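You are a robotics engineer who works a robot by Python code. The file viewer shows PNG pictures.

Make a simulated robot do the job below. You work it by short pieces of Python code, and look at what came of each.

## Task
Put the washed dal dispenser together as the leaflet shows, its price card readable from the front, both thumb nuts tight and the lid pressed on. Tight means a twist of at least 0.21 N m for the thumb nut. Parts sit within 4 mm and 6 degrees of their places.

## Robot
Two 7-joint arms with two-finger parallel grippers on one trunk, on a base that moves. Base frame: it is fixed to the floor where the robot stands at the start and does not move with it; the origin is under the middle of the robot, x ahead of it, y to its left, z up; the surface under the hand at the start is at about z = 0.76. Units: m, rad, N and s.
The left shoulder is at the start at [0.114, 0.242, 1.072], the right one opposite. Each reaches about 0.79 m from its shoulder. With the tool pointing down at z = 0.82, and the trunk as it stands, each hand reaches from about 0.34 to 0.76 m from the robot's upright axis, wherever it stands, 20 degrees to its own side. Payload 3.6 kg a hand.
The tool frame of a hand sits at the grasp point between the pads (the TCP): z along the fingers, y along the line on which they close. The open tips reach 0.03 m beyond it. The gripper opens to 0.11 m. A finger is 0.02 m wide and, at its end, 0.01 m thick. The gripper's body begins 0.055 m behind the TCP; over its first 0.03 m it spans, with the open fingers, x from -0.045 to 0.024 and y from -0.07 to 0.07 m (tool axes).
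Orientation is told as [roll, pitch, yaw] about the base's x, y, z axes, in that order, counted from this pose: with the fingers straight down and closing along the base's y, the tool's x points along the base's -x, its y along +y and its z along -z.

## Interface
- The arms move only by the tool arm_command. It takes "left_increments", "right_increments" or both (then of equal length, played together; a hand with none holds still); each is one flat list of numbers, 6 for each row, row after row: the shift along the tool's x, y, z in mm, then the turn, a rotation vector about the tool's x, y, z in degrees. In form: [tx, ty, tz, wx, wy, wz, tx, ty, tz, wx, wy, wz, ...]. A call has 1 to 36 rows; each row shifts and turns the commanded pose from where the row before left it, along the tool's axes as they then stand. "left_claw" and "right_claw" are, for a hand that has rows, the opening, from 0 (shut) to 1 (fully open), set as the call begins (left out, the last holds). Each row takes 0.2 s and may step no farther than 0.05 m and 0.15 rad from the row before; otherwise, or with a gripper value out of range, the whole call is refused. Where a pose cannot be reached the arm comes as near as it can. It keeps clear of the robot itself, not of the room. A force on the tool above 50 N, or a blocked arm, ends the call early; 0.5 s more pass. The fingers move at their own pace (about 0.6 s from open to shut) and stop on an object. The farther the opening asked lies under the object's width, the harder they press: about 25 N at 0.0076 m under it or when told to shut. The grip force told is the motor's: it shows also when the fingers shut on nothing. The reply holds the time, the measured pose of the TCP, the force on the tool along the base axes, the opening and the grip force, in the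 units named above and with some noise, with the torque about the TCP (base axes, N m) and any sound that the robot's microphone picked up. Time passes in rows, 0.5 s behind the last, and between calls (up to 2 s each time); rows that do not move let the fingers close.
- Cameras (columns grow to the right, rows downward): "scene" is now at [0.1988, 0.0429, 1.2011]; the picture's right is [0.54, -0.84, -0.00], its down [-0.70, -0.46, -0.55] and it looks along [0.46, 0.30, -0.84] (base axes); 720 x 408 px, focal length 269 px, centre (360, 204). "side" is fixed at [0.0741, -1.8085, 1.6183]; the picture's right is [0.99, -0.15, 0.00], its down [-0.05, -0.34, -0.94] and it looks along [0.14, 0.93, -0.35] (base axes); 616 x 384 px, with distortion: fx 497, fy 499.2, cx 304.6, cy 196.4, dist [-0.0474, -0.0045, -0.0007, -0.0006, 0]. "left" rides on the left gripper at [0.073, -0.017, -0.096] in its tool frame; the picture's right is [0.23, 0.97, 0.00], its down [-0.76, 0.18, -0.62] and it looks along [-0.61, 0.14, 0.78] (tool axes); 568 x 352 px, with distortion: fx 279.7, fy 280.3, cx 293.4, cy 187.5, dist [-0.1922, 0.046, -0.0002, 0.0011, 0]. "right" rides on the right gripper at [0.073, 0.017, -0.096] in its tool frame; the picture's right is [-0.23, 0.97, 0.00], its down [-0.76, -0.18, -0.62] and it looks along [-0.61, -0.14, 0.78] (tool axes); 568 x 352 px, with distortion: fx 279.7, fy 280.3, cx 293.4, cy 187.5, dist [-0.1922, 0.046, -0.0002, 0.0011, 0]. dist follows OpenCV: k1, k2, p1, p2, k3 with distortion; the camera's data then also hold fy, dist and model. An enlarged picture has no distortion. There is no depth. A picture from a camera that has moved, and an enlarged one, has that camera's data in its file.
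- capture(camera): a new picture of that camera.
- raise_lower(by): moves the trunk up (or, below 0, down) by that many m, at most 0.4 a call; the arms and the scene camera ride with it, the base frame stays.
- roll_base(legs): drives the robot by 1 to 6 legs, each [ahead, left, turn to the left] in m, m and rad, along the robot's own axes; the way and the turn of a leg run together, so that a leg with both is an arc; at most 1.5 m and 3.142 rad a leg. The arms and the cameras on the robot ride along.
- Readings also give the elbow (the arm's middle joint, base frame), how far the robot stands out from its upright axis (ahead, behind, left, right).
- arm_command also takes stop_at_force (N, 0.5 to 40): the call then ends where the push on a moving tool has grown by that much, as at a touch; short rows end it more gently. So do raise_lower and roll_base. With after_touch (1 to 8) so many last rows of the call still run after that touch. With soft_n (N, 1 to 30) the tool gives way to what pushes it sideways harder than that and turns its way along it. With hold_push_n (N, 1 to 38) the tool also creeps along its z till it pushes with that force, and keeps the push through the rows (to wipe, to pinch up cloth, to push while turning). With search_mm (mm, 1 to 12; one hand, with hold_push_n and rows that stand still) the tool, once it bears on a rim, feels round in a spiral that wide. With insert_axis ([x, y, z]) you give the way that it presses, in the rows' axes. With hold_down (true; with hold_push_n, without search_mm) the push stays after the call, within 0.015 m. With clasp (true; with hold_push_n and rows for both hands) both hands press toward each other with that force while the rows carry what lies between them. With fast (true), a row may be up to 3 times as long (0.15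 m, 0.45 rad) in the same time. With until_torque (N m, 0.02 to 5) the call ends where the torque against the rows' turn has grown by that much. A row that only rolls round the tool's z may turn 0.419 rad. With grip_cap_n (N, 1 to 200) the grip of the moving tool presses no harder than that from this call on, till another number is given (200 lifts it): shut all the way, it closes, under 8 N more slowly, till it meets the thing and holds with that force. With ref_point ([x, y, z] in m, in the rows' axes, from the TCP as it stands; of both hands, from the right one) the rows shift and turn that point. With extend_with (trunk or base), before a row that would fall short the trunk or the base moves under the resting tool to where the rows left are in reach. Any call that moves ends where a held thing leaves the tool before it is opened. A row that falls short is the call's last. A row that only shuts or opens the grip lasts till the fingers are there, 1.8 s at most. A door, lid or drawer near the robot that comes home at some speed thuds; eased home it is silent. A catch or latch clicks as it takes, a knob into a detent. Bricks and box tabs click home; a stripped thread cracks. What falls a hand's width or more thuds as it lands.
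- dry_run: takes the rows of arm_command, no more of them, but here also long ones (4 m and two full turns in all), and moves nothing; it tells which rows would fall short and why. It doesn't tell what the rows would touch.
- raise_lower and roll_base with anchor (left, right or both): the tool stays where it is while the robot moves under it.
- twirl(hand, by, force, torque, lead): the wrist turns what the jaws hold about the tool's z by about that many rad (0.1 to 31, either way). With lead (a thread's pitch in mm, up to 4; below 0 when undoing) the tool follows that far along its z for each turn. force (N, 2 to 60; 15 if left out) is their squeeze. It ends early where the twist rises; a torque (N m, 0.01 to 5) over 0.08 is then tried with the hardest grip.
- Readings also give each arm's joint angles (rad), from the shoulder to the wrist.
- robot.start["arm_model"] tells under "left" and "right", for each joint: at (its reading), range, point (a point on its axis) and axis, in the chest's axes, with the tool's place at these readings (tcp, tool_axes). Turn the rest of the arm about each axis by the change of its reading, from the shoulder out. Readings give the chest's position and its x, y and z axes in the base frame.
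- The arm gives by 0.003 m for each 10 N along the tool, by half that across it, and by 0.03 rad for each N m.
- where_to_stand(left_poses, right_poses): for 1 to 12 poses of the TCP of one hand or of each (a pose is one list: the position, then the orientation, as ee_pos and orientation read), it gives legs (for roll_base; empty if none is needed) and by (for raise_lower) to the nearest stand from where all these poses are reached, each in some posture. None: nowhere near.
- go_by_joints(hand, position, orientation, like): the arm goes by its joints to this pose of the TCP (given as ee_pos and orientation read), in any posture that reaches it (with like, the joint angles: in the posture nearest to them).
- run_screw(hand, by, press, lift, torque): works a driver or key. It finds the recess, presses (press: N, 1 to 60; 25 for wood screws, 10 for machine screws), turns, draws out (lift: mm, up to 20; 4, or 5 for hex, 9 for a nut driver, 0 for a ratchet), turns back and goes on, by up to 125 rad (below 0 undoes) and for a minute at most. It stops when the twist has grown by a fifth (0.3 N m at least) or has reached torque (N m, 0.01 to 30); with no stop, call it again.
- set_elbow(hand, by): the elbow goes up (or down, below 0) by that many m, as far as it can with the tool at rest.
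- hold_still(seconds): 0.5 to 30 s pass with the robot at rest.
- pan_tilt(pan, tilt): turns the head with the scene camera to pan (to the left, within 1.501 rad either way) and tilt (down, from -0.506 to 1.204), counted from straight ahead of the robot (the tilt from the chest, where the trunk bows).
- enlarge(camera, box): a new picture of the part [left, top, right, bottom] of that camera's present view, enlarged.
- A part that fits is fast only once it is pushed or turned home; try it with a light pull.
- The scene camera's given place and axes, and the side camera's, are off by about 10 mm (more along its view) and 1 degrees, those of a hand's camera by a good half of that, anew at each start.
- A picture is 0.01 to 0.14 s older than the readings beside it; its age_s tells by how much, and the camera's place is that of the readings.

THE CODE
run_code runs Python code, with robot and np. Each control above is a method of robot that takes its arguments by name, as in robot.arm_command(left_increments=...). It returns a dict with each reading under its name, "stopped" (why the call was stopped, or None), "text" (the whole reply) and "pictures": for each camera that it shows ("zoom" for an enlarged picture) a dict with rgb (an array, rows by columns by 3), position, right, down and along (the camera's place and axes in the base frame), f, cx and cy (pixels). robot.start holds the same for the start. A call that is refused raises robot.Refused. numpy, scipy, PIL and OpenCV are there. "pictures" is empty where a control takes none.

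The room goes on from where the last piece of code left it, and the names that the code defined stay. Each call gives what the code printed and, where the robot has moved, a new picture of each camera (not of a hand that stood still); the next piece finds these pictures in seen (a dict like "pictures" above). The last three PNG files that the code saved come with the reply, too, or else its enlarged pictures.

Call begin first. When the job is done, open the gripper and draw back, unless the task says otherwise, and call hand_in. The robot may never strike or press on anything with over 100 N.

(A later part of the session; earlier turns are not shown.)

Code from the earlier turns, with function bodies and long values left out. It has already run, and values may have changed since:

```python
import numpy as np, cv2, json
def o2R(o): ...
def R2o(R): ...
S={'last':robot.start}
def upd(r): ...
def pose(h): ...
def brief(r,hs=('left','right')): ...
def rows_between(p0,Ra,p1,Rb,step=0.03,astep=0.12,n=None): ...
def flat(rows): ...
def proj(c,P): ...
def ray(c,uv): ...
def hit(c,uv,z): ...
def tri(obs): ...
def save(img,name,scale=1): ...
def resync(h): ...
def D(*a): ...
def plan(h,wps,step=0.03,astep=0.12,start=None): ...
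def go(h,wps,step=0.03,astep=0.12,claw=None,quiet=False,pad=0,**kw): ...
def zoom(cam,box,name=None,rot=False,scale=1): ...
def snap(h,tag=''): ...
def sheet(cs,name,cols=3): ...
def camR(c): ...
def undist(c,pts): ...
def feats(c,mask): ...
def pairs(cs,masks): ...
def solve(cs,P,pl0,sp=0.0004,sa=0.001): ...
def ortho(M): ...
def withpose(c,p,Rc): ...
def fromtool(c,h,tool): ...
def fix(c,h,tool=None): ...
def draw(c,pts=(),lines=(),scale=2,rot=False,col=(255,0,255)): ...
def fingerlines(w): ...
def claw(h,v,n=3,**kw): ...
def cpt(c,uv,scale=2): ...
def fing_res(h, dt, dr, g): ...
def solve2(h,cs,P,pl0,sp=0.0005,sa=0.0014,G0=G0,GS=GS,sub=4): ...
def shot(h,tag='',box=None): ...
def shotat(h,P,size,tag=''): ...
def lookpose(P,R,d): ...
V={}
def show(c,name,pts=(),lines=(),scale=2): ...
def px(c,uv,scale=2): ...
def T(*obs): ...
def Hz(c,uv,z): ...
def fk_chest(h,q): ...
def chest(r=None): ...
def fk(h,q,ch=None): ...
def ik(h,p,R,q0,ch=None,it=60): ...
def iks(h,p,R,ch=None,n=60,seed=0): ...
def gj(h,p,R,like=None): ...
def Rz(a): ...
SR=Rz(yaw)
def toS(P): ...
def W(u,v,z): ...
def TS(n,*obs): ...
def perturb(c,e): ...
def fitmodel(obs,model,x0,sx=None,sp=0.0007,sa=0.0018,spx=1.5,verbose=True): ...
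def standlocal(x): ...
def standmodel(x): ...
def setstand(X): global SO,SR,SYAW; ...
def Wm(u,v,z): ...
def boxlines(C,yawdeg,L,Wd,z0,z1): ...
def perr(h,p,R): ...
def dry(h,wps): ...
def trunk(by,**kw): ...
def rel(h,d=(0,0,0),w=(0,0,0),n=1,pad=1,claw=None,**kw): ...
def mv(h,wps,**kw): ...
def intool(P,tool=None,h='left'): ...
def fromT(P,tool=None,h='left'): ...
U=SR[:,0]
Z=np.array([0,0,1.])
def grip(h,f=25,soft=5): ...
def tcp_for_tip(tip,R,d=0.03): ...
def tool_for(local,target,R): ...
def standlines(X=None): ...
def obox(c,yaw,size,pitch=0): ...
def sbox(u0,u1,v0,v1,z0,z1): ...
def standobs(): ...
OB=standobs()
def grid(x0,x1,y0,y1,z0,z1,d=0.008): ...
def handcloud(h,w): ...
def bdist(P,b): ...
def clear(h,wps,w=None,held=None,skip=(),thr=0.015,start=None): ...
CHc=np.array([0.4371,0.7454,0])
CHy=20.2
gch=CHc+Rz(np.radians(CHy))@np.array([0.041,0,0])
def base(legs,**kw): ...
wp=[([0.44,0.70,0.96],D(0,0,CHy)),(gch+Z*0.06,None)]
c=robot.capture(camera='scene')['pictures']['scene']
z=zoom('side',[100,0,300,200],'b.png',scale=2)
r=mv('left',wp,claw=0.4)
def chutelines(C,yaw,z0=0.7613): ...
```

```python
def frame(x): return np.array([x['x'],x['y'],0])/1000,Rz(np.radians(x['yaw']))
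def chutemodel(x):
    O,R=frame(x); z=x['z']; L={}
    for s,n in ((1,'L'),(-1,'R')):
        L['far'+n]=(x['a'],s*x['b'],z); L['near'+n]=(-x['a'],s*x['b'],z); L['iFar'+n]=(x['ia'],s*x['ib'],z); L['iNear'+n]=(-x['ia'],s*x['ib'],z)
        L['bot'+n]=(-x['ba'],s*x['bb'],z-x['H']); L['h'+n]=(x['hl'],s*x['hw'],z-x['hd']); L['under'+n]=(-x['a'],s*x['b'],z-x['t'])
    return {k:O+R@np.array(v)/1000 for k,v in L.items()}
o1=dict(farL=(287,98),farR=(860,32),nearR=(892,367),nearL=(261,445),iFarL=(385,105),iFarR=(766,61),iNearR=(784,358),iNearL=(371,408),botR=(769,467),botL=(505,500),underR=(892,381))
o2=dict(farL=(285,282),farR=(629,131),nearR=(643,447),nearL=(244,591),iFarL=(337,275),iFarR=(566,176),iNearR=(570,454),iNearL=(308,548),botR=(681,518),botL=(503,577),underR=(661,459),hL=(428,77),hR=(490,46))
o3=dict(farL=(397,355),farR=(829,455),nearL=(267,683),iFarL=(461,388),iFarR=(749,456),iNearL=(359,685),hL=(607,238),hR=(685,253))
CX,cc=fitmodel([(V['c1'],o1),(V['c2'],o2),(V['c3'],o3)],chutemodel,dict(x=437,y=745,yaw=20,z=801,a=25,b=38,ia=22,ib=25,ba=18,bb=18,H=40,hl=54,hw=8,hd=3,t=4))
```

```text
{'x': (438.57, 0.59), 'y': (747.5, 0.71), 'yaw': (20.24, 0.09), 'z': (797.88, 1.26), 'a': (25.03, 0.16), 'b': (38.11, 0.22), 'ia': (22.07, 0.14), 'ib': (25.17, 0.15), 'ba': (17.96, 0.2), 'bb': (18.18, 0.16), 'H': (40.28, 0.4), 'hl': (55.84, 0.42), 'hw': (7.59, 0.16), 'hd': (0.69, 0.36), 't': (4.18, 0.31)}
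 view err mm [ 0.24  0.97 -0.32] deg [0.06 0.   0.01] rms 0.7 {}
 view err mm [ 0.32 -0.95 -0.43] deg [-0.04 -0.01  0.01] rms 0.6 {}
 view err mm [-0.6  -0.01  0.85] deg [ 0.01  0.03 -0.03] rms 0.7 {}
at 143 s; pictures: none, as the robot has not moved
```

```python
CHc=np.array([0.4388,0.7474,0]); CHy=20.2
gch=CHc+Rz(np.radians(CHy))@np.array([0.042,0,0]); gch[2]=0.812
r=mv('left',[(gch,D(0,0,CHy))],step=0.012,claw=0.3,stop_at_force=5)
r=grip('left',20)
Ptool=pose('left'); chT=[intool(L,Ptool) for L in chutelines(CHc,CHy,0.759)]
r=mv('left',[(gch+Z*0.04,None)],step=0.01,fine=0)
V['c4']=shot('left'); show(V['c4'],'a.png',lines=[fromT(L) for L in chT])
held=intool(grid(-.025,.056,-.038,.038,.759,.80)@Rz(np.radians(CHy)).T+CHc,Ptool)
Pp=np.array([0.452,0.335,0.812])
wp=[([0.45,0.72,0.95],None),([0.42,0.58,0.97],D(0,0,-70)),([0.43,0.40,0.97],D(0,0,SYAW-180)),(Pp+Z*0.1,None),(Pp,None)]
clear('left',wp,held=held,skip=('chute',)); dry('left',wp)
```

```text
left pos [0.4791 0.7624 0.8115] ori [ 0.2 -0.1 20.5] F [0.2, 0.4, -0.1] T [-0.01, -0.01, 0.01] w 0.0331 g 0.1
   left joints allow a turn about the tool's z of: [3.665, -2.269] | stops so far: 1 t= 146.3
   err [ 0.9  0.5 -0.5] [ 0.2  -0.05  0.31] q [1.374, 1.244, -1.361, 1.124, 2.007, -1.606, 0.707]
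grip 0.0157 -> 0.0155 15.7 [0.2, -0.5, -0.4] [0.01, 0.01, -0.02]
left pos [0.4761 0.7629 0.851 ] ori [ 0.1 -0.1 20.2] F [-0.7, -0.8, -0.4] T [0.03, -0.01, -0.03] w 0.0155 g 15.4
   left joints allow a turn about the tool's z of: [3.84, -2.269] | stops so far: 1 t= 151.6
   err [-2.1  1.  -1. ] [0. 0. 0.] q [1.517, 1.293, -1.429, 1.19, 2.068, -1.716, 0.771]
close: {'held-table': (-2, 4, 1.0)}
every row is in reach
at 152 s; pictures: scene, left, side, a.png
```

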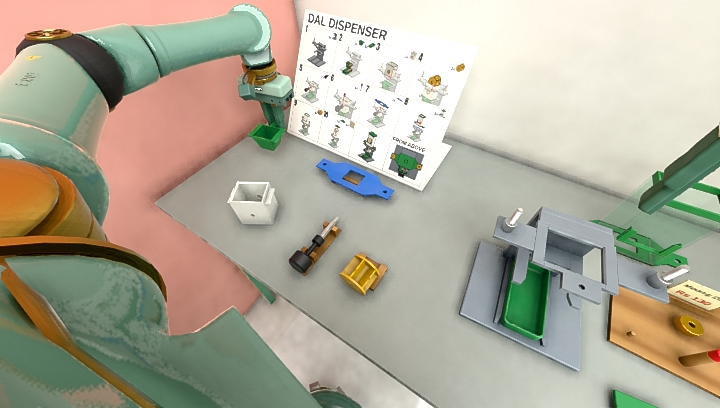

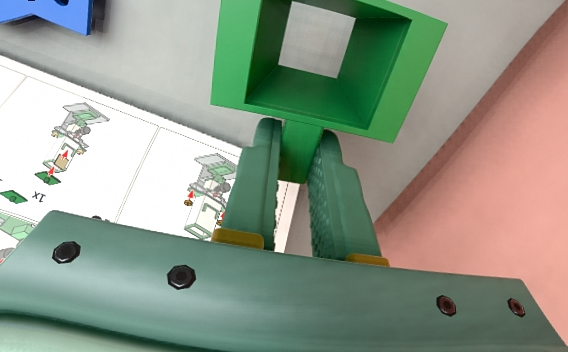

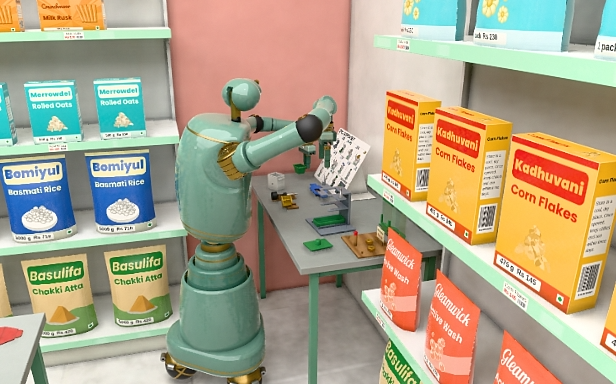

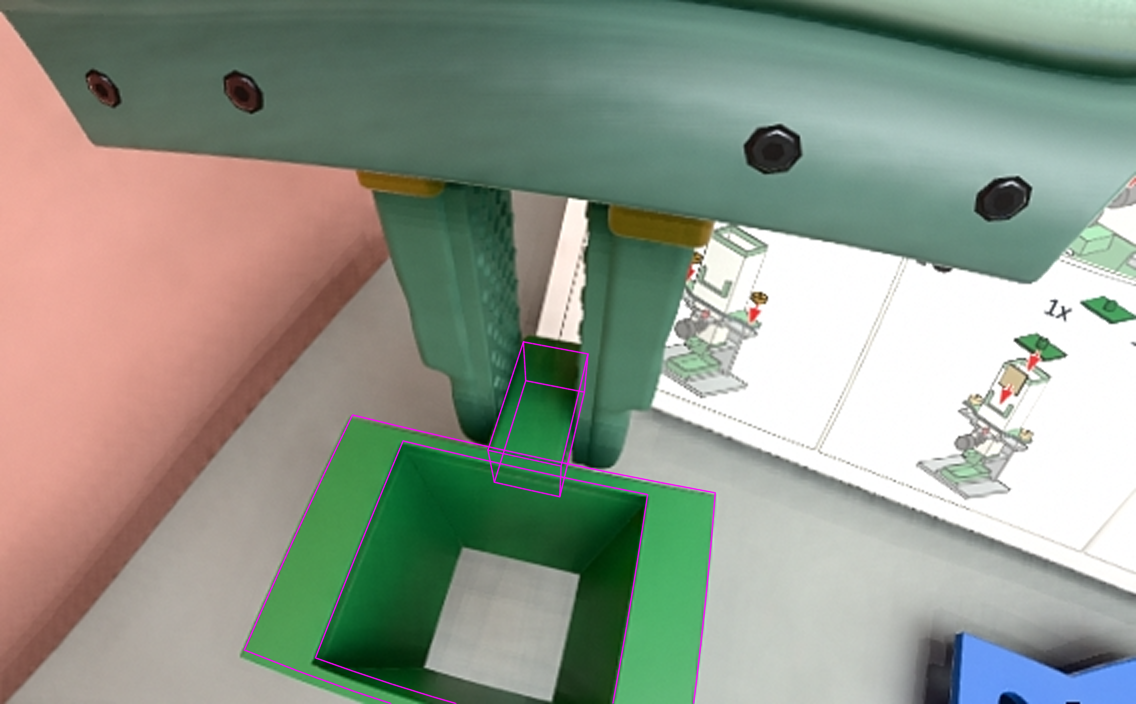

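```python
def cl_pose(h,p,R,w,skip=(),held=None):
    C=handcloud(h,w); best=(1,None)
    if held is not None: C['held']=held
    for a,L in C.items():
        P=L@R.T+p; ctr=P.mean(0); rad=np.linalg.norm(P-ctr,axis=1).max()
        for o,b in OB.items():
            if o in skip or (a,o) in skip or bdist(ctr[None],b)>rad+min(best[0],0.05): continue
            d=bdist(P,b)
            if d<best[0]: best=(round(float(d),4),a+'-'+o)
    return best
for t in (25,30,35,40,45):
    R=D(0,-t,SYAW); print(t,cl_pose('left',tcp_for_tip(Wm(-45,0,846),R,0.021),R,0.03,skip=('chute',('fing','fork'))))
res=[]
for x in np.arange(0.44,0.57,0.02):
  for y in np.arange(0.27,0.40,0.02):
    for yw in (-10,0,12,25,40,55):
        R=D(0,-35,yw); C=np.array([x,y,0]); hp=C+Rz(np.radians(yw))@[-0.045,0,0.792]
        d1=cl_pose('left',tcp_for_tip(hp,R,0.021),R,0.03,skip=('chute',('fing','table')))
        if d1[0]<0.012: continue
        d2=cl_pose('left',np.r_[hp[:2],0.812],D(0,0,yw-180),0.03,skip=('chute','table'),held=held)
        res.append((min(d1[0],d2[0]),round(x,2),round(y,2),yw,d1,d2))
res.sort(key=lambda a:-a[0])
for a in res[:8]: print(a)
```

```text
25 (0.0041, 'fing-lug')
30 (0.0083, 'body-lug')
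35 (0.0104, 'body-lug')
40 (0.0134, 'body-lug')
45 (0.017, 'body-lug')
(0.0276, np.float64(0.52), np.float64(0.35), 25, (0.0276, 'body-wheel'), (0.0332, 'held-gasket'))
(0.0257, np.float64(0.52), np.float64(0.33), 12, (0.0257, 'cam-wheel'), (0.0342, 'body-wings'))
(0.0252, np.float64(0.54), np.float64(0.33), 12, (0.0271, 'cam-wheel'), (0.0252, 'held-leaflet'))
(0.0246, np.float64(0.54), np.float64(0.35), 25, (0.0296, 'body-wings'), (0.0246, 'held-leaflet'))
(0.0173, np.float64(0.5), np.float64(0.33), 12, (0.0173, 'body-wheel'), (0.038, 'body-wings'))
(0.0166, np.float64(0.5), np.float64(0.31), 12, (0.0166, 'body-wheel'), (0.0211, 'body-wings'))
(0.0162, np.float64(0.54), np.float64(0.37), 25, (0.0279, 'cam-wheel'), (0.0162, 'held-gasket'))
(0.0159, np.float64(0.52), np.float64(0.33), 25, (0.0159, 'body-wings'), (0.0189, 'body-wings'))
at 152 s; pictures: none, as the robot has not moved
```

```python
Cp=np.array([0.52,0.34,0]); yw=20
Pp=Cp+Rz(np.radians(yw))@[-0.042,0,0.812]
wp=[([0.45,0.72,0.95],None),([0.42,0.58,0.97],D(0,0,-70)),([0.45,0.40,0.97],D(0,0,yw-180)),(Pp+Z*0.12,None),(Pp+Z*0.008,None)]
clear('left',wp,held=held,skip=('chute',))
if dry('left',wp):
    r=mv('left',wp,step=0.025)
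    r=rel('left',(0,0,-16),n=8,stop_at_force=2.5); brief(r,('left',))
```

```text
close: {'held-table': (6, 4, 1.0)}
every row is in reach
left pos [0.4816 0.3253 0.8201] ori [   0.2    0.2 -159.9] F [-0.4, 0.1, 0.2] T [0.0, 0.02, -0.02] w 0.0155 g 14.9
   left joints allow a turn about the tool's z of: [2.269, -4.014] | stops so far: 1 t= 161.1
   err [ 1.1 -0.3  0.1] [-0.1  -0.22  0.14] q [1.213, 0.602, -1.157, 1.806, 1.866, -2.143, -0.979]
left pos [0.4834 0.325  0.8107] ori [   0.2    0.3 -159.9] F [0.1, 0.9, 0.0] T [0.01, -0.04, 0.01] w 0.0155 g 15.5
STOPPED: stopped in row 7 (left hand): the force on the tool changed by as much as was asked; the commanded pose now lies on the row's line, as far along as the tool got
   left joints allow a turn about the tool's z of: [2.094, -4.014] | stops so far: 1 | stopped in row 7 (left hand): the force on the tool changed by as much as was asked; the commanded pose now lies on the row's line, as far along as the tool got t= 163.0
at 163 s; pictures: scene, left, side
```

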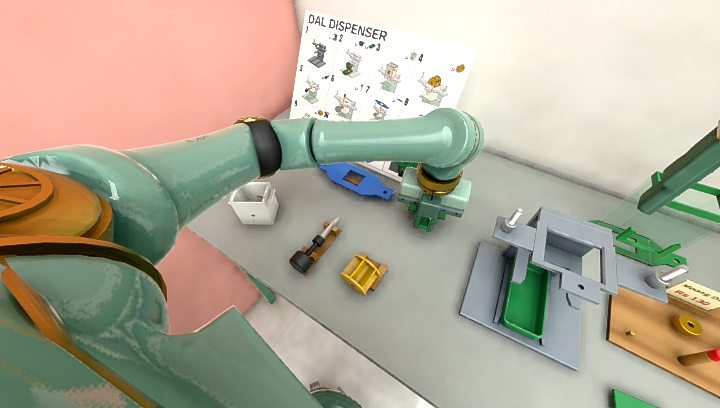

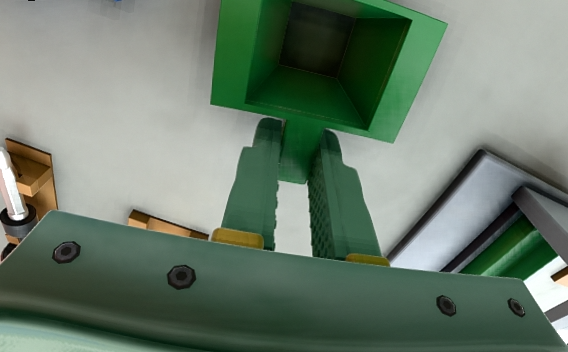

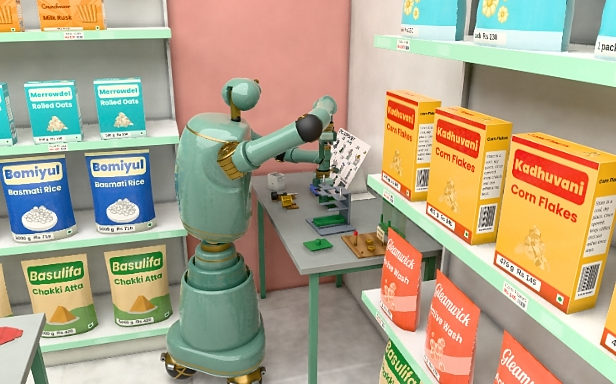

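```python
r=claw('left',0.3,n=3)
p,_=pose('left'); Cp=p+Rz(np.radians(yw))@[0.0415,0,0]; Cp[2]=0
OB['chute']=obox(Cp+Rz(np.radians(yw))@[-0.015,0,0.78],yw,[0.082,0.076,0.04])
wp=[(p+Z*0.1,None),([0.44,0.40,1.0],None),([0.43,0.44,1.03],D(0,0,-70)),([0.42,0.48,1.05],D(0,0,15))]
clear('left',wp)
r=mv('left',wp,fine=0)
r=trunk(0.06)
r=base([[0.0,-0.17,0]])
r=upd(robot.pan_tilt(pan=0.4,tilt=0.95))
```

```text
close: {'fing-chute': (-20, 0, 0.0)}
left pos [0.4183 0.479  1.0505] ori [ 0.2  0.1 15.1] F [0.2, 0.3, 0.4] T [0.0, -0.02, -0.02] w 0.0333 g 0.0
   left joints allow a turn about the tool's z of: [5.236, -1.396] | stops so far: 1 t= 171.8
   err [-1.7 -1.   0.5] [0.14 0.16 0.13] q [2.433, 1.134, -1.902, 2.037, 2.627, -2.079, 1.848]
left pos [0.4225 0.4806 1.1078] ori [ 0.1  0.4 15. ] F [-0.3, -0.7, 0.3] T [0.01, 0.03, -0.05] w 0.0333 g 0.2
right pos [0.438  0.0673 1.1424] ori [0.4 0.  0.1] F [0.2, 0.3, 0.1] T [0.01, 0.03, 0.01] w 0.1097 g 0.1
   stops so far: 1 t= 173.2
[-0.291, 0.472] [0.0442, 0.1688, 1.1782]
left pos [0.4202 0.3112 1.1105] ori [ 0.1  0.2 14.9] F [-0.2, -0.8, 0.2] T [0.02, -0.03, 0.02] w 0.0333 g 0.1
right pos [ 0.4378 -0.1037  1.1428] ori [ 0.4 -0.1  0.1] F [-0.2, -0.4, 0.3] T [0.04, 0.01, -0.01] w 0.1097 g 0.0
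   stops so far: 1 t= 175.0
[-0.0146, 0.001, 0.0] [0.508, 0.285, 0.576, 0.429]
at 176 s; pictures: scene, right, left, side
```

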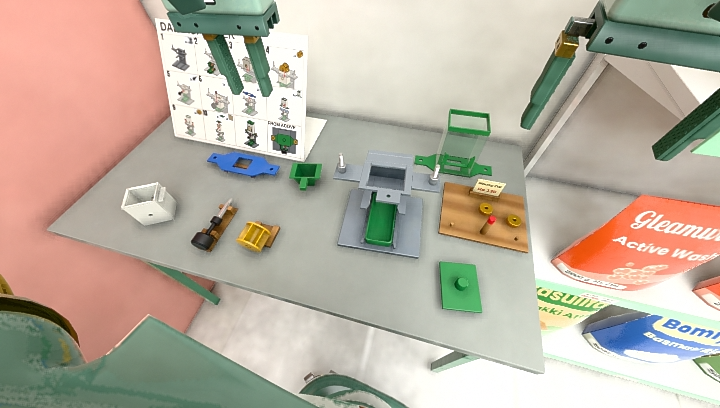

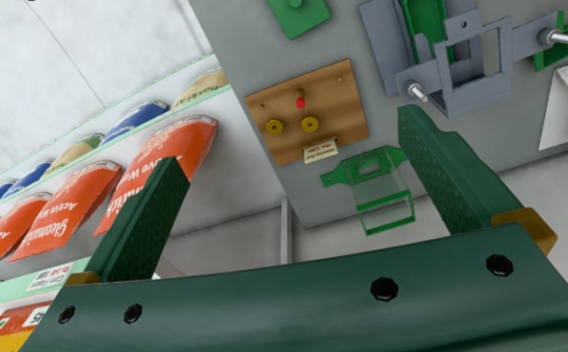

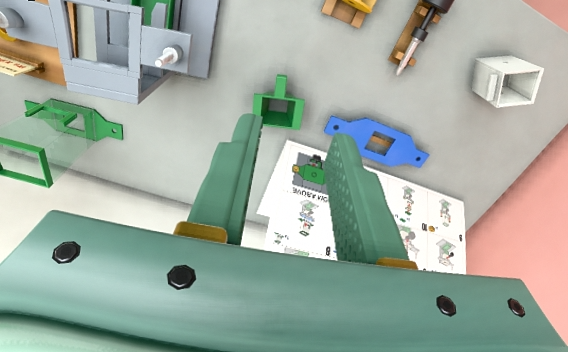

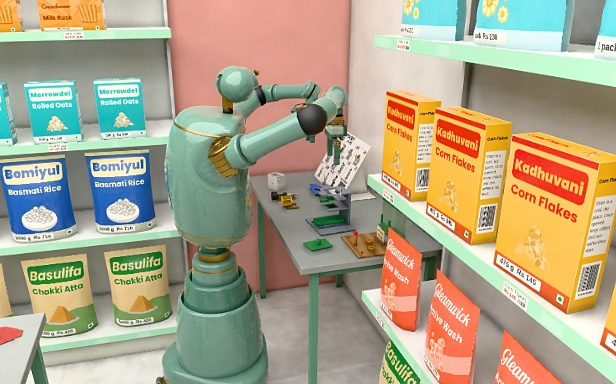

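```python
Rc_=D(0,-37,yw)
hp=Cp+Rz(np.radians(yw))@[-0.045,0,0.791]
gch=tcp_for_tip(hp,Rc_,0.021)
wp=[([0.45,0.32,0.96],D(0,-15,yw)),(gch+Z*0.06,Rc_)]
Ri=D(0,-37,SYAW)
clear('left',wp+[(gch,None)],w=0.033,skip=(('fing','chute'),))
if dry('left',wp+[(gch,None),(gch+Z*0.06,None),(Wm(-130,150,930),Ri),(Wm(-125,0,870),Ri),(Wm(-58,0,865),Ri)]):
    r=mv('left',wp)
    V['c5']=shot('left',box=[180,0,440,180]); show(V['c5'],'a.png',lines=chutelines(Cp,yw+180,0.759))
```

```text
close: {}
left hand would fall short: row 5, 6 (row 5: joint 4 at its end (1 is at the shoulder); short by 0.079 m and 0.052 rad; another posture of the arm reaches the last pose; with extend_with the robot looks for a place from which the rows are in reach)
at 176 s; pictures: scene, side
```

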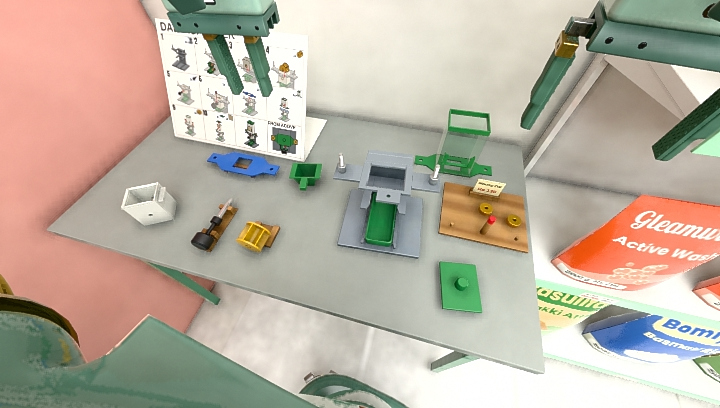

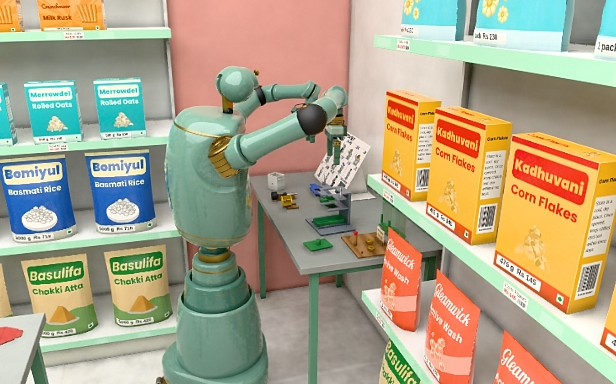

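```python
r=base([[-0.09,0,0]])
clear('left',wp+[(gch,None)],w=0.033,skip=(('fing','chute'),))
if dry('left',wp+[(gch,None),(gch+Z*0.06,None),(Wm(-110,150,930),Ri),(Wm(-125,0,870),Ri),(Wm(-58,0,865),Ri)]):
    r=mv('left',wp); print(r['left_elbow'])
    V['c5']=shot('left',box=[180,0,440,180]); show(V['c5'],'a.png',lines=chutelines(Cp,yw+180,0.759))
```

```text
left pos [0.3305 0.3105 1.1095] ori [ 0.1  0.3 14.9] F [0.4, -0.6, 0.1] T [0.02, 0.01, 0.01] w 0.0333 g 0.0
right pos [ 0.348  -0.102   1.1433] ori [ 0.4 -0.1  0.1] F [0.3, -0.6, -0.5] T [0.0, 0.02, -0.01] w 0.1097 g 0.0
   stops so far: 1 t= 177.8
[-0.1037, -0.0016, -0.002] [0.509, 0.3, 0.577, 0.428]
close: {}
every row is in reach
left pos [0.4668 0.3175 0.8682] ori [  0.  -37.1  19.9] F [-0.2, 0.6, 0.5] T [0.0, 0.0, 0.02] w 0.0333 g 0.0
   left joints allow a turn about the tool's z of: [5.236, -1.222] | stops so far: 1 t= 181.1
   err [-0.9 -2.1  0.4] [ 0.02 -0.07 -0.12] q [1.553, 0.935, -1.847, 1.808, 1.016, -1.297, 1.943]
[0.1781, 0.4769, 1.1335]
at 181 s; pictures: scene, right, left, side, a.png
```

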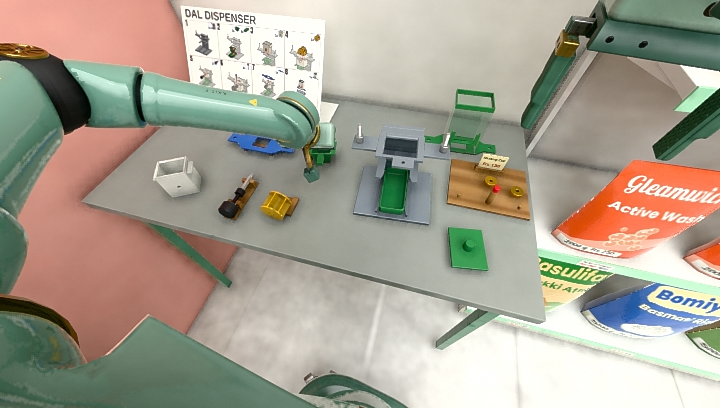

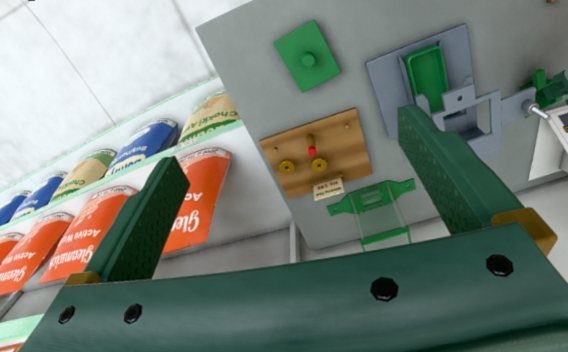

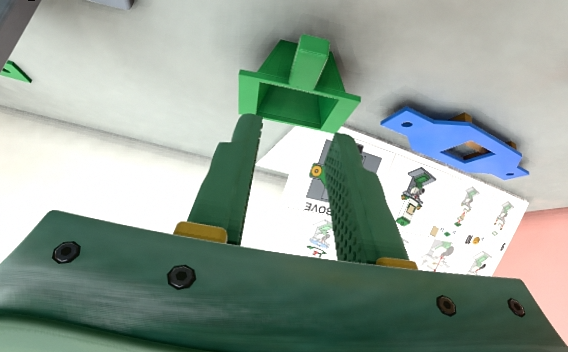

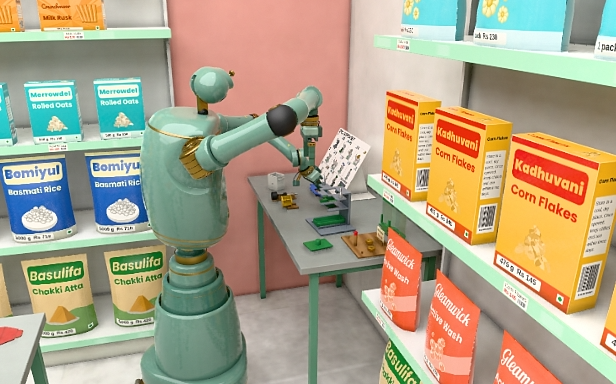

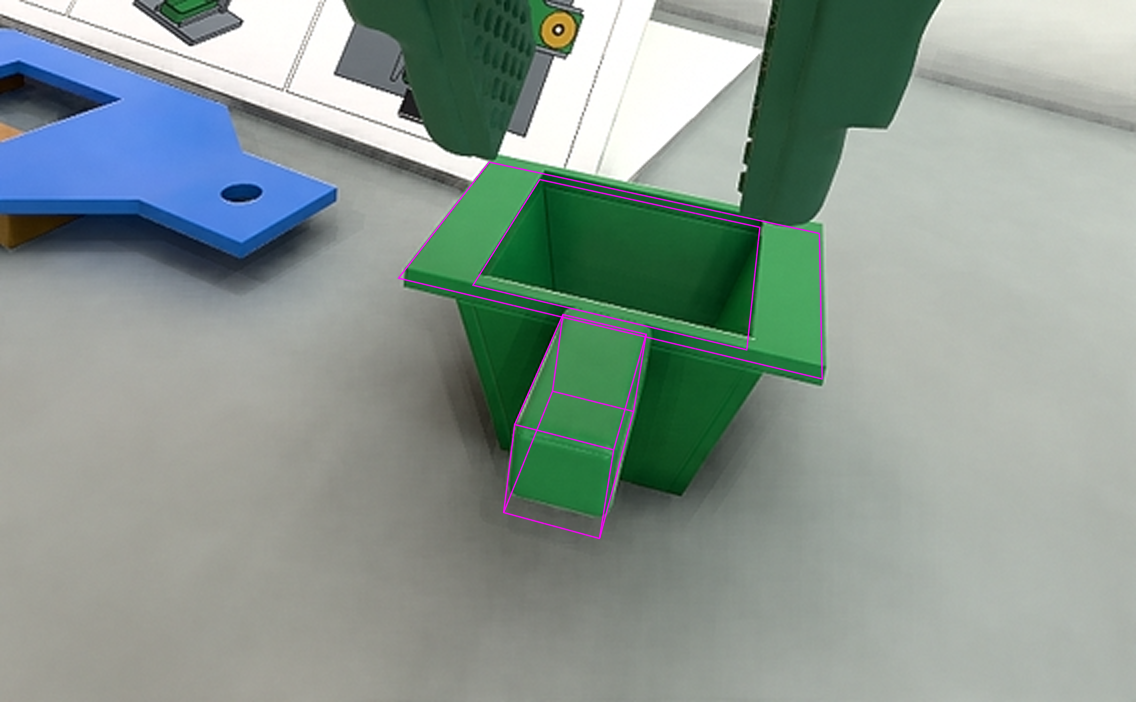

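```python
hp=Cp+Rz(np.radians(yw))@[-0.045,0,0.793]
gch=tcp_for_tip(hp,Rc_,0.021)
r=mv('left',[(gch,Rc_)],step=0.012,stop_at_force=5)
r=grip('left',25)
Ptool=pose('left'); chT=[intool(L,Ptool) for L in chutelines(Cp,yw+180,0.760)]
r=mv('left',[(gch+Z*0.05,None)],step=0.01,fine=0)
V['c6']=shot('left',box=[170,30,450,230]); show(V['c6'],'a.png',lines=[fromT(L) for L in chT])
```

```text
left pos [0.4681 0.3203 0.8088] ori [  0.  -37.2  20.1] F [-0.7, 0.2, 0.2] T [0.02, -0.04, 0.02] w 0.0333 g 0.1
   left joints allow a turn about the tool's z of: [5.236, -1.222] | stops so far: 1 t= 184.0
   err [ 0.4  0.7 -1. ] [ 0.06 -0.17  0.11] q [1.44, 0.871, -1.878, 1.684, 0.871, -1.176, 1.977]
grip 0.0152 -> 0.0148 25.0 [-0.6, 0.3, 1.3] [0.02, -0.03, 0.03]
left pos [0.4658 0.3198 0.8616] ori [  0.1 -36.9  19.9] F [0.6, -0.7, -0.1] T [0.02, 0.06, 0.02] w 0.0148 g 24.8
   left joints allow a turn about the tool's z of: [5.236, -1.222] | stops so far: 1 t= 189.5
   err [-1.9  0.2  1.8] [-0.08  0.22  0.06] q [1.524, 0.935, -1.833, 1.799, 0.998, -1.288, 1.937]
at 190 s; pictures: scene, left, side, a.png
```

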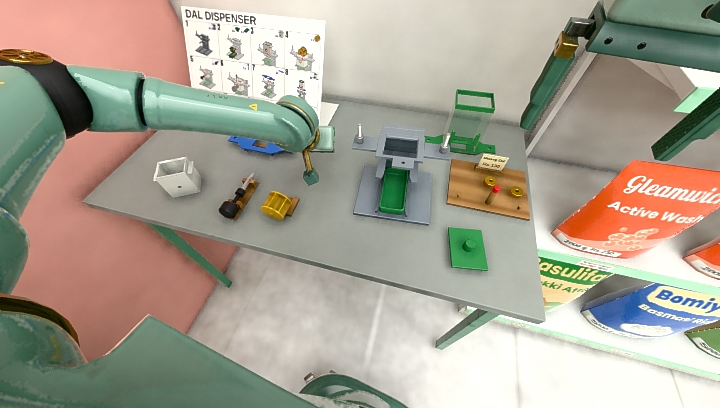

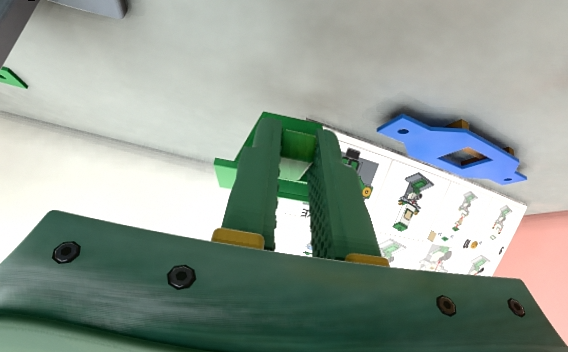

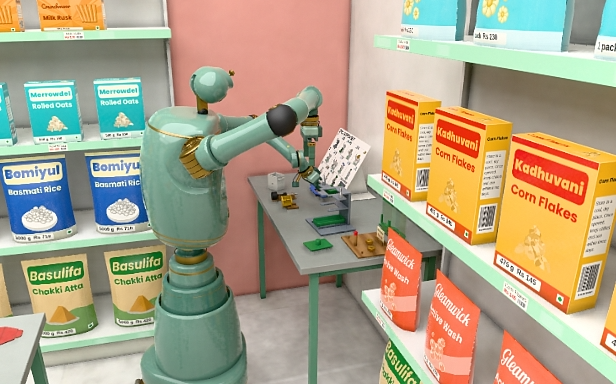

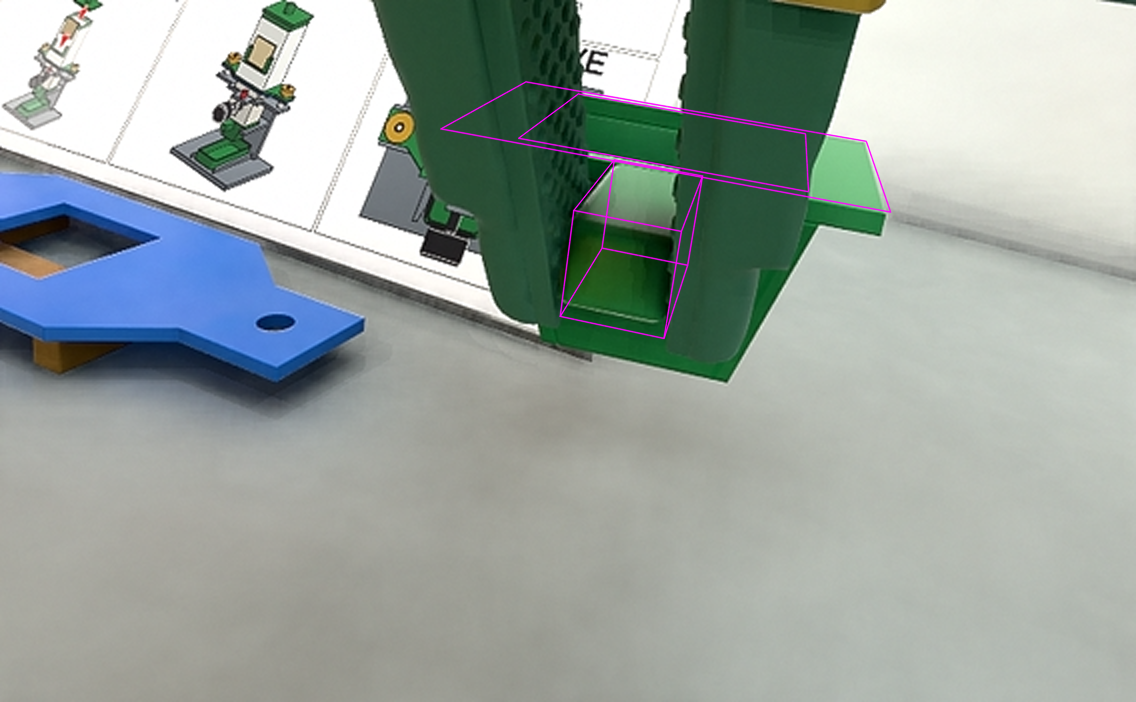

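```python
chC=intool(np.r_[Cp[:2],0.800],Ptool)   # middle of flange top
held=intool(np.vstack([grid(-.025,.025,-.038,.038,.796,.80,.004),grid(-.018,.018,-.018,.018,.760,.79,.004),grid(-.056,-.025,-.008,.008,.788,.80,.004)])@Rz(np.radians(yw)).T+Cp,Ptool)
del OB['chute']
T_=lambda u,v,z:tool_for(chC,Wm(u,v,z),Ri)
wp=[(T_(30,220,900),Ri),(T_(-75,170,900),Ri),(T_(-80,40,880),Ri),(T_(-70,0,861),Ri)]
clear('left',wp+[(T_(0,0,860),Ri)],held=held,skip=(('held','fork'),))
dry('left',wp)
```

```text
close: {'fing-fork': (1, 4, 1.0), 'fing-lug': (13, 4, 1.0)}
every row is in reach
at 190 s; pictures: scene, side
```

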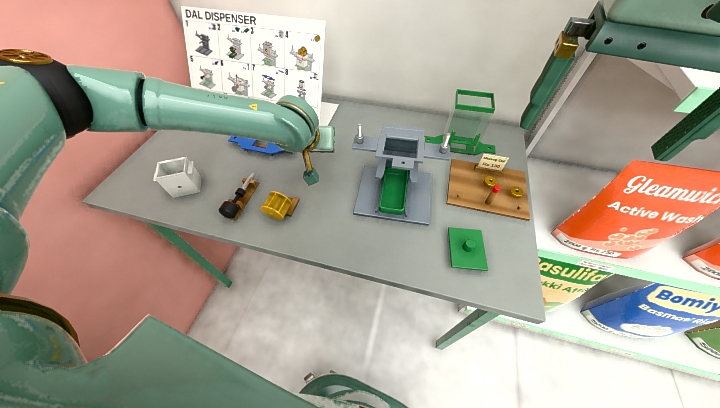

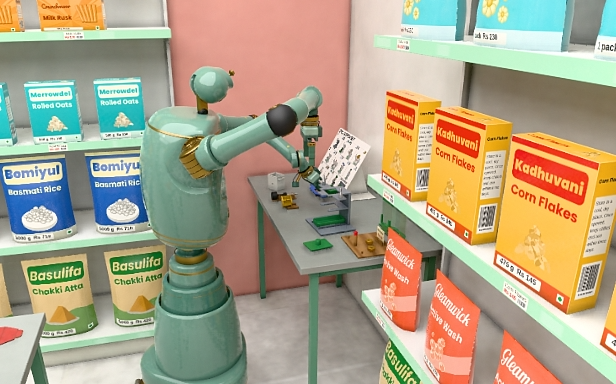

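```python
r=mv('left',wp,step=0.02); print(r['left_elbow'])
V['c7']=shot('left',box=[140,20,480,240]); show(V['c7'],'a.png',lines=[fromT(L) for L in chT]+standlines())
z=zoom('side',[290,180,360,230],'b.png',scale=2)
print(toS(fromT(chC))*1000)
```

```text
left pos [0.3586 0.0893 0.8699] ori [  0.  -36.9  12.4] F [-0.3, -0.4, -1.2] T [0.03, 0.02, -0.02] w 0.0148 g 25.2
   left joints allow a turn about the tool's z of: [5.934, -1.571] | stops so far: 1 t= 194.6
   err [ 0.6 -1.  -0.2] [-0.02  0.1   0.05] q [1.466, 0.429, -1.84, 2.056, 1.218, -1.96, 2.615]
[0.2595, 0.3465, 1.0944]
[-69.6812  -1.0989 860.672 ]
at 195 s; pictures: scene, left, side, a.png, b.png
```

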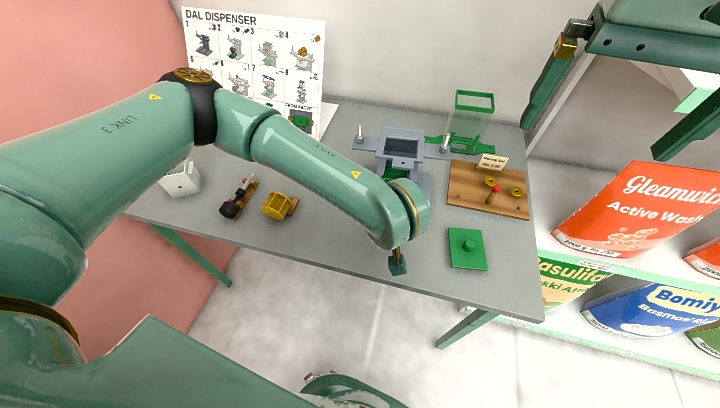

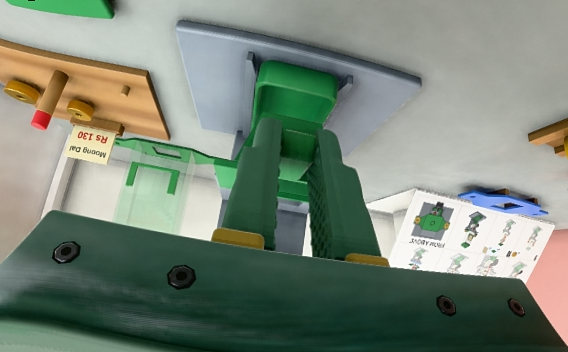

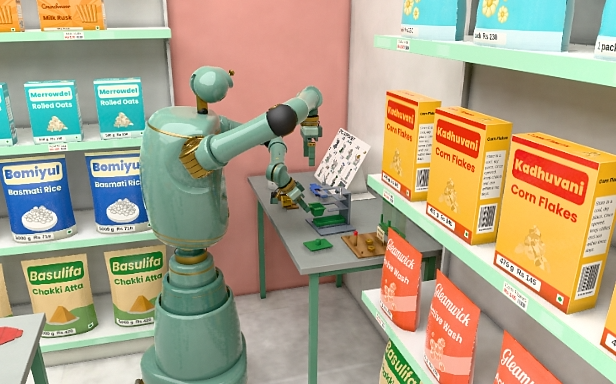

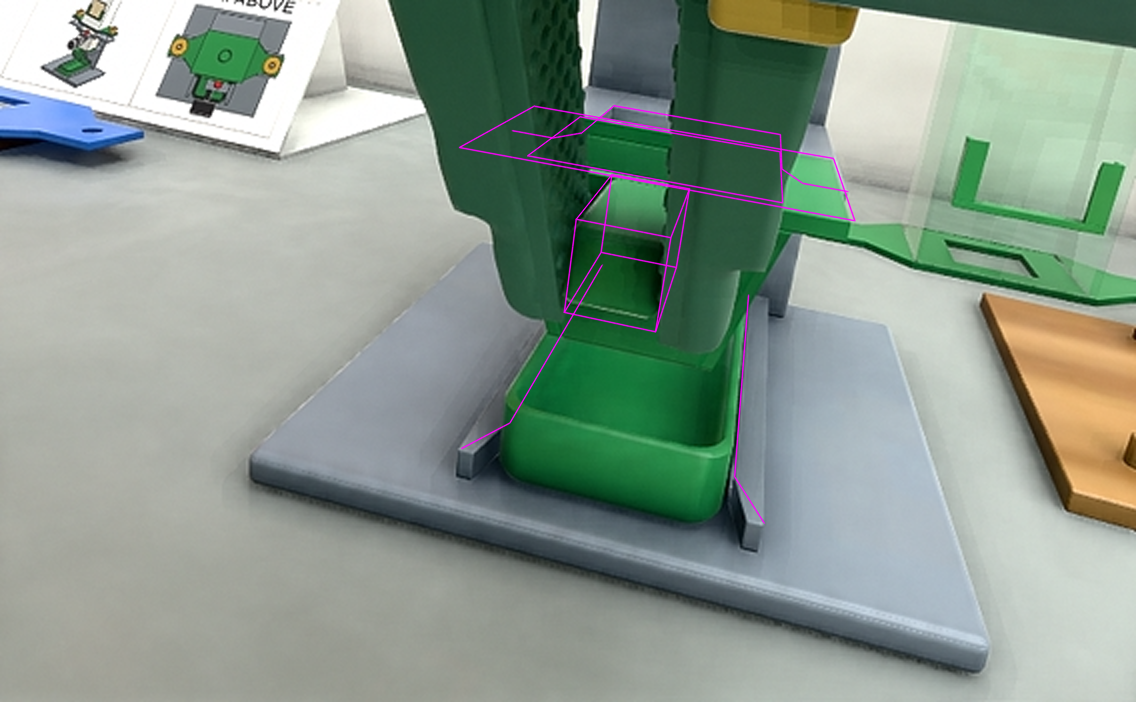

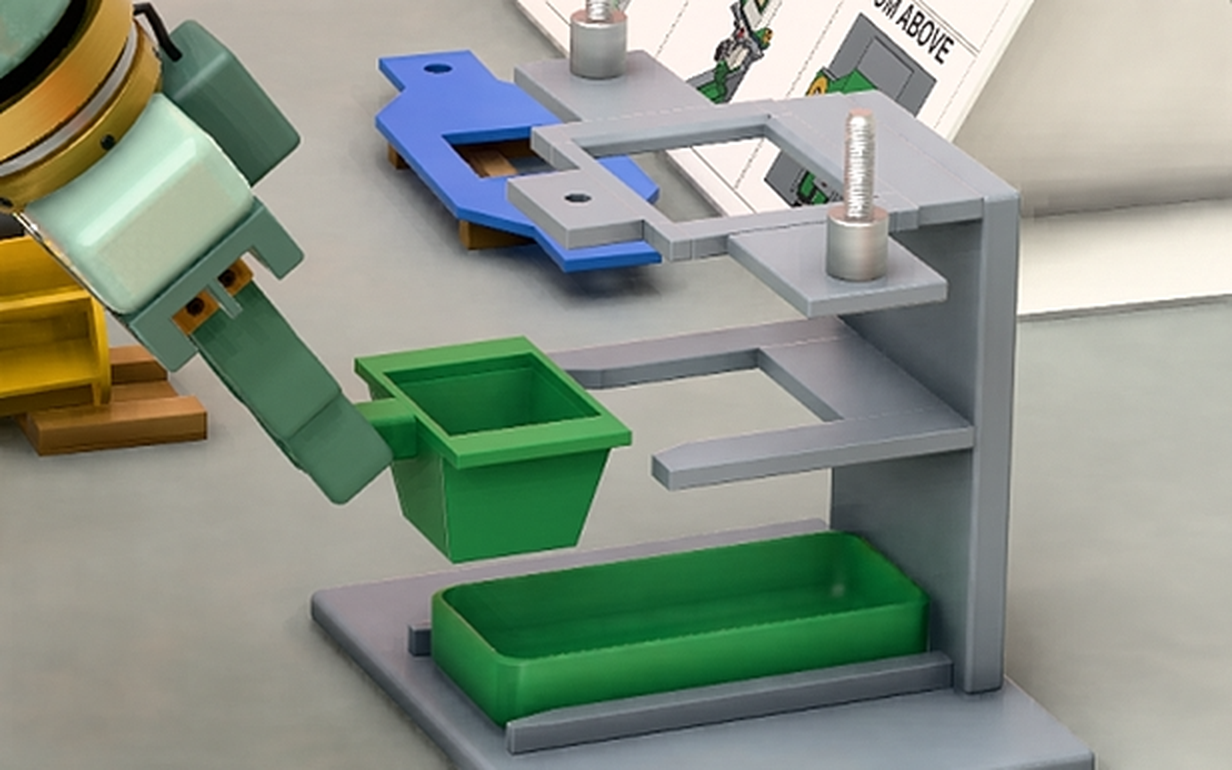

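```python
r=mv('left',[(T_(-6,0,859.5),Ri)],step=0.005,stop_at_force=3,fine=0); print(toS(fromT(chC))*1000)
if not r['stopped']:
    r=rel('left',(0,0,-9),n=6,stop_at_force=2.5); brief(r,('left',)); print(toS(fromT(chC))*1000)
    r=rel('left',U*12+Z*0.3,n=8,stop_at_force=3); brief(r,('left',)); print(toS(fromT(chC))*1000)
z=zoom('side',[290,180,360,230],'b.png',scale=2)
```

```text
left pos [0.4207 0.1063 0.8709] ori [  0.3 -37.3  12.4] F [0.3, -0.1, -0.3] T [0.01, 0.01, 0.02] w 0.0148 g 25.2
   left joints allow a turn about the tool's z of: [5.585, -1.745] | stops so far: 1 t= 197.7
   err [0.2 2.2 2.3] [ 0.29 -0.24  0.16] q [1.494, 0.461, -1.803, 1.883, 1.152, -1.754, 2.368]
[ -5.3164   2.3359 862.0705]
left pos [0.4193 0.1054 0.8644] ori [  0.3 -37.3  12.4] F [0.3, 0.2, 0.6] T [-0.02, 0.01, 0.04] w 0.0148 g 25.0
STOPPED: stopped in row 6 (left hand): the force on the tool changed by as much as was asked; the commanded pose now lies on the row's line, as far along as the tool got
   left joints allow a turn about the tool's z of: [5.585, -1.745] | stops so far: 1 | stopped in row 6 (left hand): the force on the tool changed by as much as was asked; the commanded pose now lies on the row's line, as far along as the tool got t= 199.5
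[ -6.8769   1.7572 855.5705]
left pos [0.4237 0.106  0.863 ] ori [  0.3 -37.3  12.4] F [-1.2, -0.5, -1.1] T [0.0, 0.06, -0.02] w 0.0148 g 24.8
STOPPED: stopped in row 6 (left hand): the force on the tool changed by as much as was asked; the commanded pose now lies on the row's line, as far along as the tool got
   left joints allow a turn about the tool's z of: [5.585, -1.745] | stops so far: 1 | stopped in row 6 (left hand): the force on the tool changed by as much as was asked; the commanded pose now lies on the row's line, as far along as the tool got t= 201.2
[ -2.4506   1.3994 854.1705]
at 201 s; pictures: scene, left, side, b.png
```

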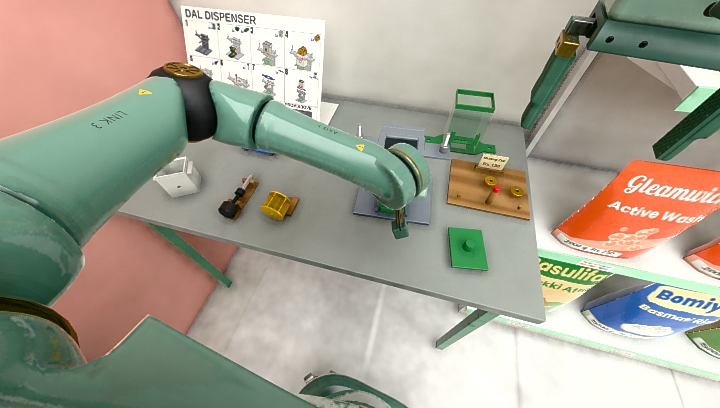

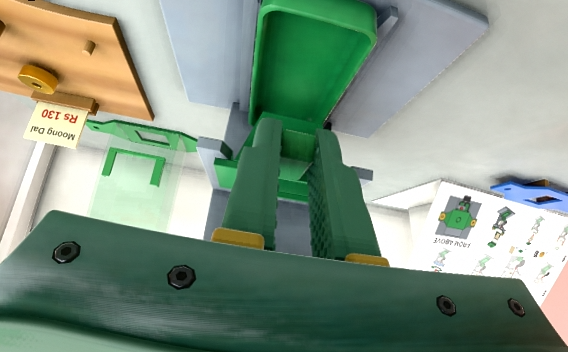

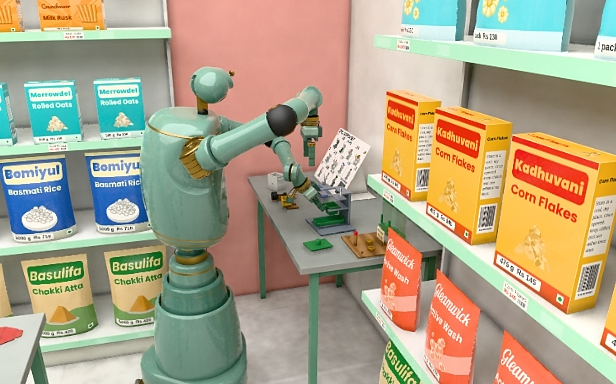

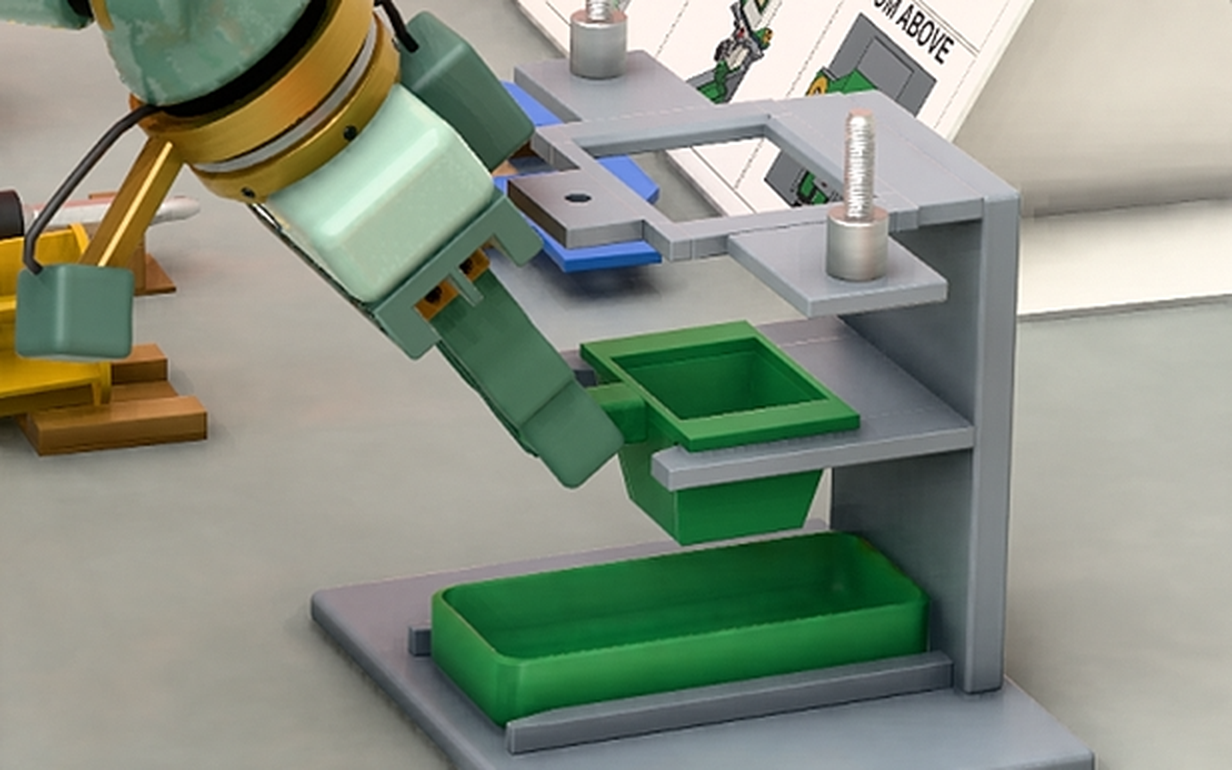

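```python
def feel(h,sec=0.6):
    r=upd(robot.hold_still(seconds=sec)); return np.array(r[h+'_mean force'])
for i in range(4):
    r=rel('left',U*0.8); f=feel('left'); print(toS(fromT(chC))*1000,f@SR)
    if f@U<-2.5: break
r=claw('left',0.26,n=3)
p,_=pose('left')
wp=[(p-U*0.04+Z*0.003,None),(Wm(-120,0,900),D(0,-25,SYAW)),(Wm(-110,0,1020),D(0,0,SYAW)),(Wm(0,0,1060),D(0,10,SYAW))]
clear('left',wp,w=0.03,skip=(('fing','fork'),))
r=mv('left',wp[:3],step=0.02,fine=0)
r=mv('left',wp[3:],claw=1.0,pad=3)
V['stD']=shot('left',box=[150,0,430,174]); show(V['stD'],'a.png',lines=standlines()+chutelines(Wm(0,0,0),SYAW+180,0.814))
```

```text
[ -2.4332   1.3578 854.0849] [-1.6573  0.4254  0.89  ]
[ -2.4547   1.2601 853.9849] [-3.7002  0.1676  0.89  ]
close: {'body-lug': (13, 0, 0.0)}
left pos [0.3754 0.094  1.0199] ori [-0.3  0.3 12.3] F [0.5, -0.8, -0.4] T [-0.03, -0.01, -0.02] w 0.0291 g 0.0
   left joints allow a turn about the tool's z of: [5.585, -1.571] | stops so far: 1 t= 207.2
   err [ 0.6  0.4 -0.1] [-0.41  0.26 -0.07] q [1.813, 0.489, -1.567, 1.756, 2.293, -1.944, 2.121]
left pos [0.483  0.1182 1.061 ] ori [-0.2 10.1 12.3] F [0.5, 0.4, 0.0] T [-0.04, -0.01, -0.02] w 0.1098 g 0.1
   left joints allow a turn about the tool's z of: [5.236, -1.571] | stops so far: 1 t= 209.3
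   err [0.8 1.  1. ] [-0.25  0.09 -0.03] q [1.857, 0.26, -1.562, 0.969, 2.59, -2.222, 1.745]
at 209 s; pictures: scene, left, side, a.png
```

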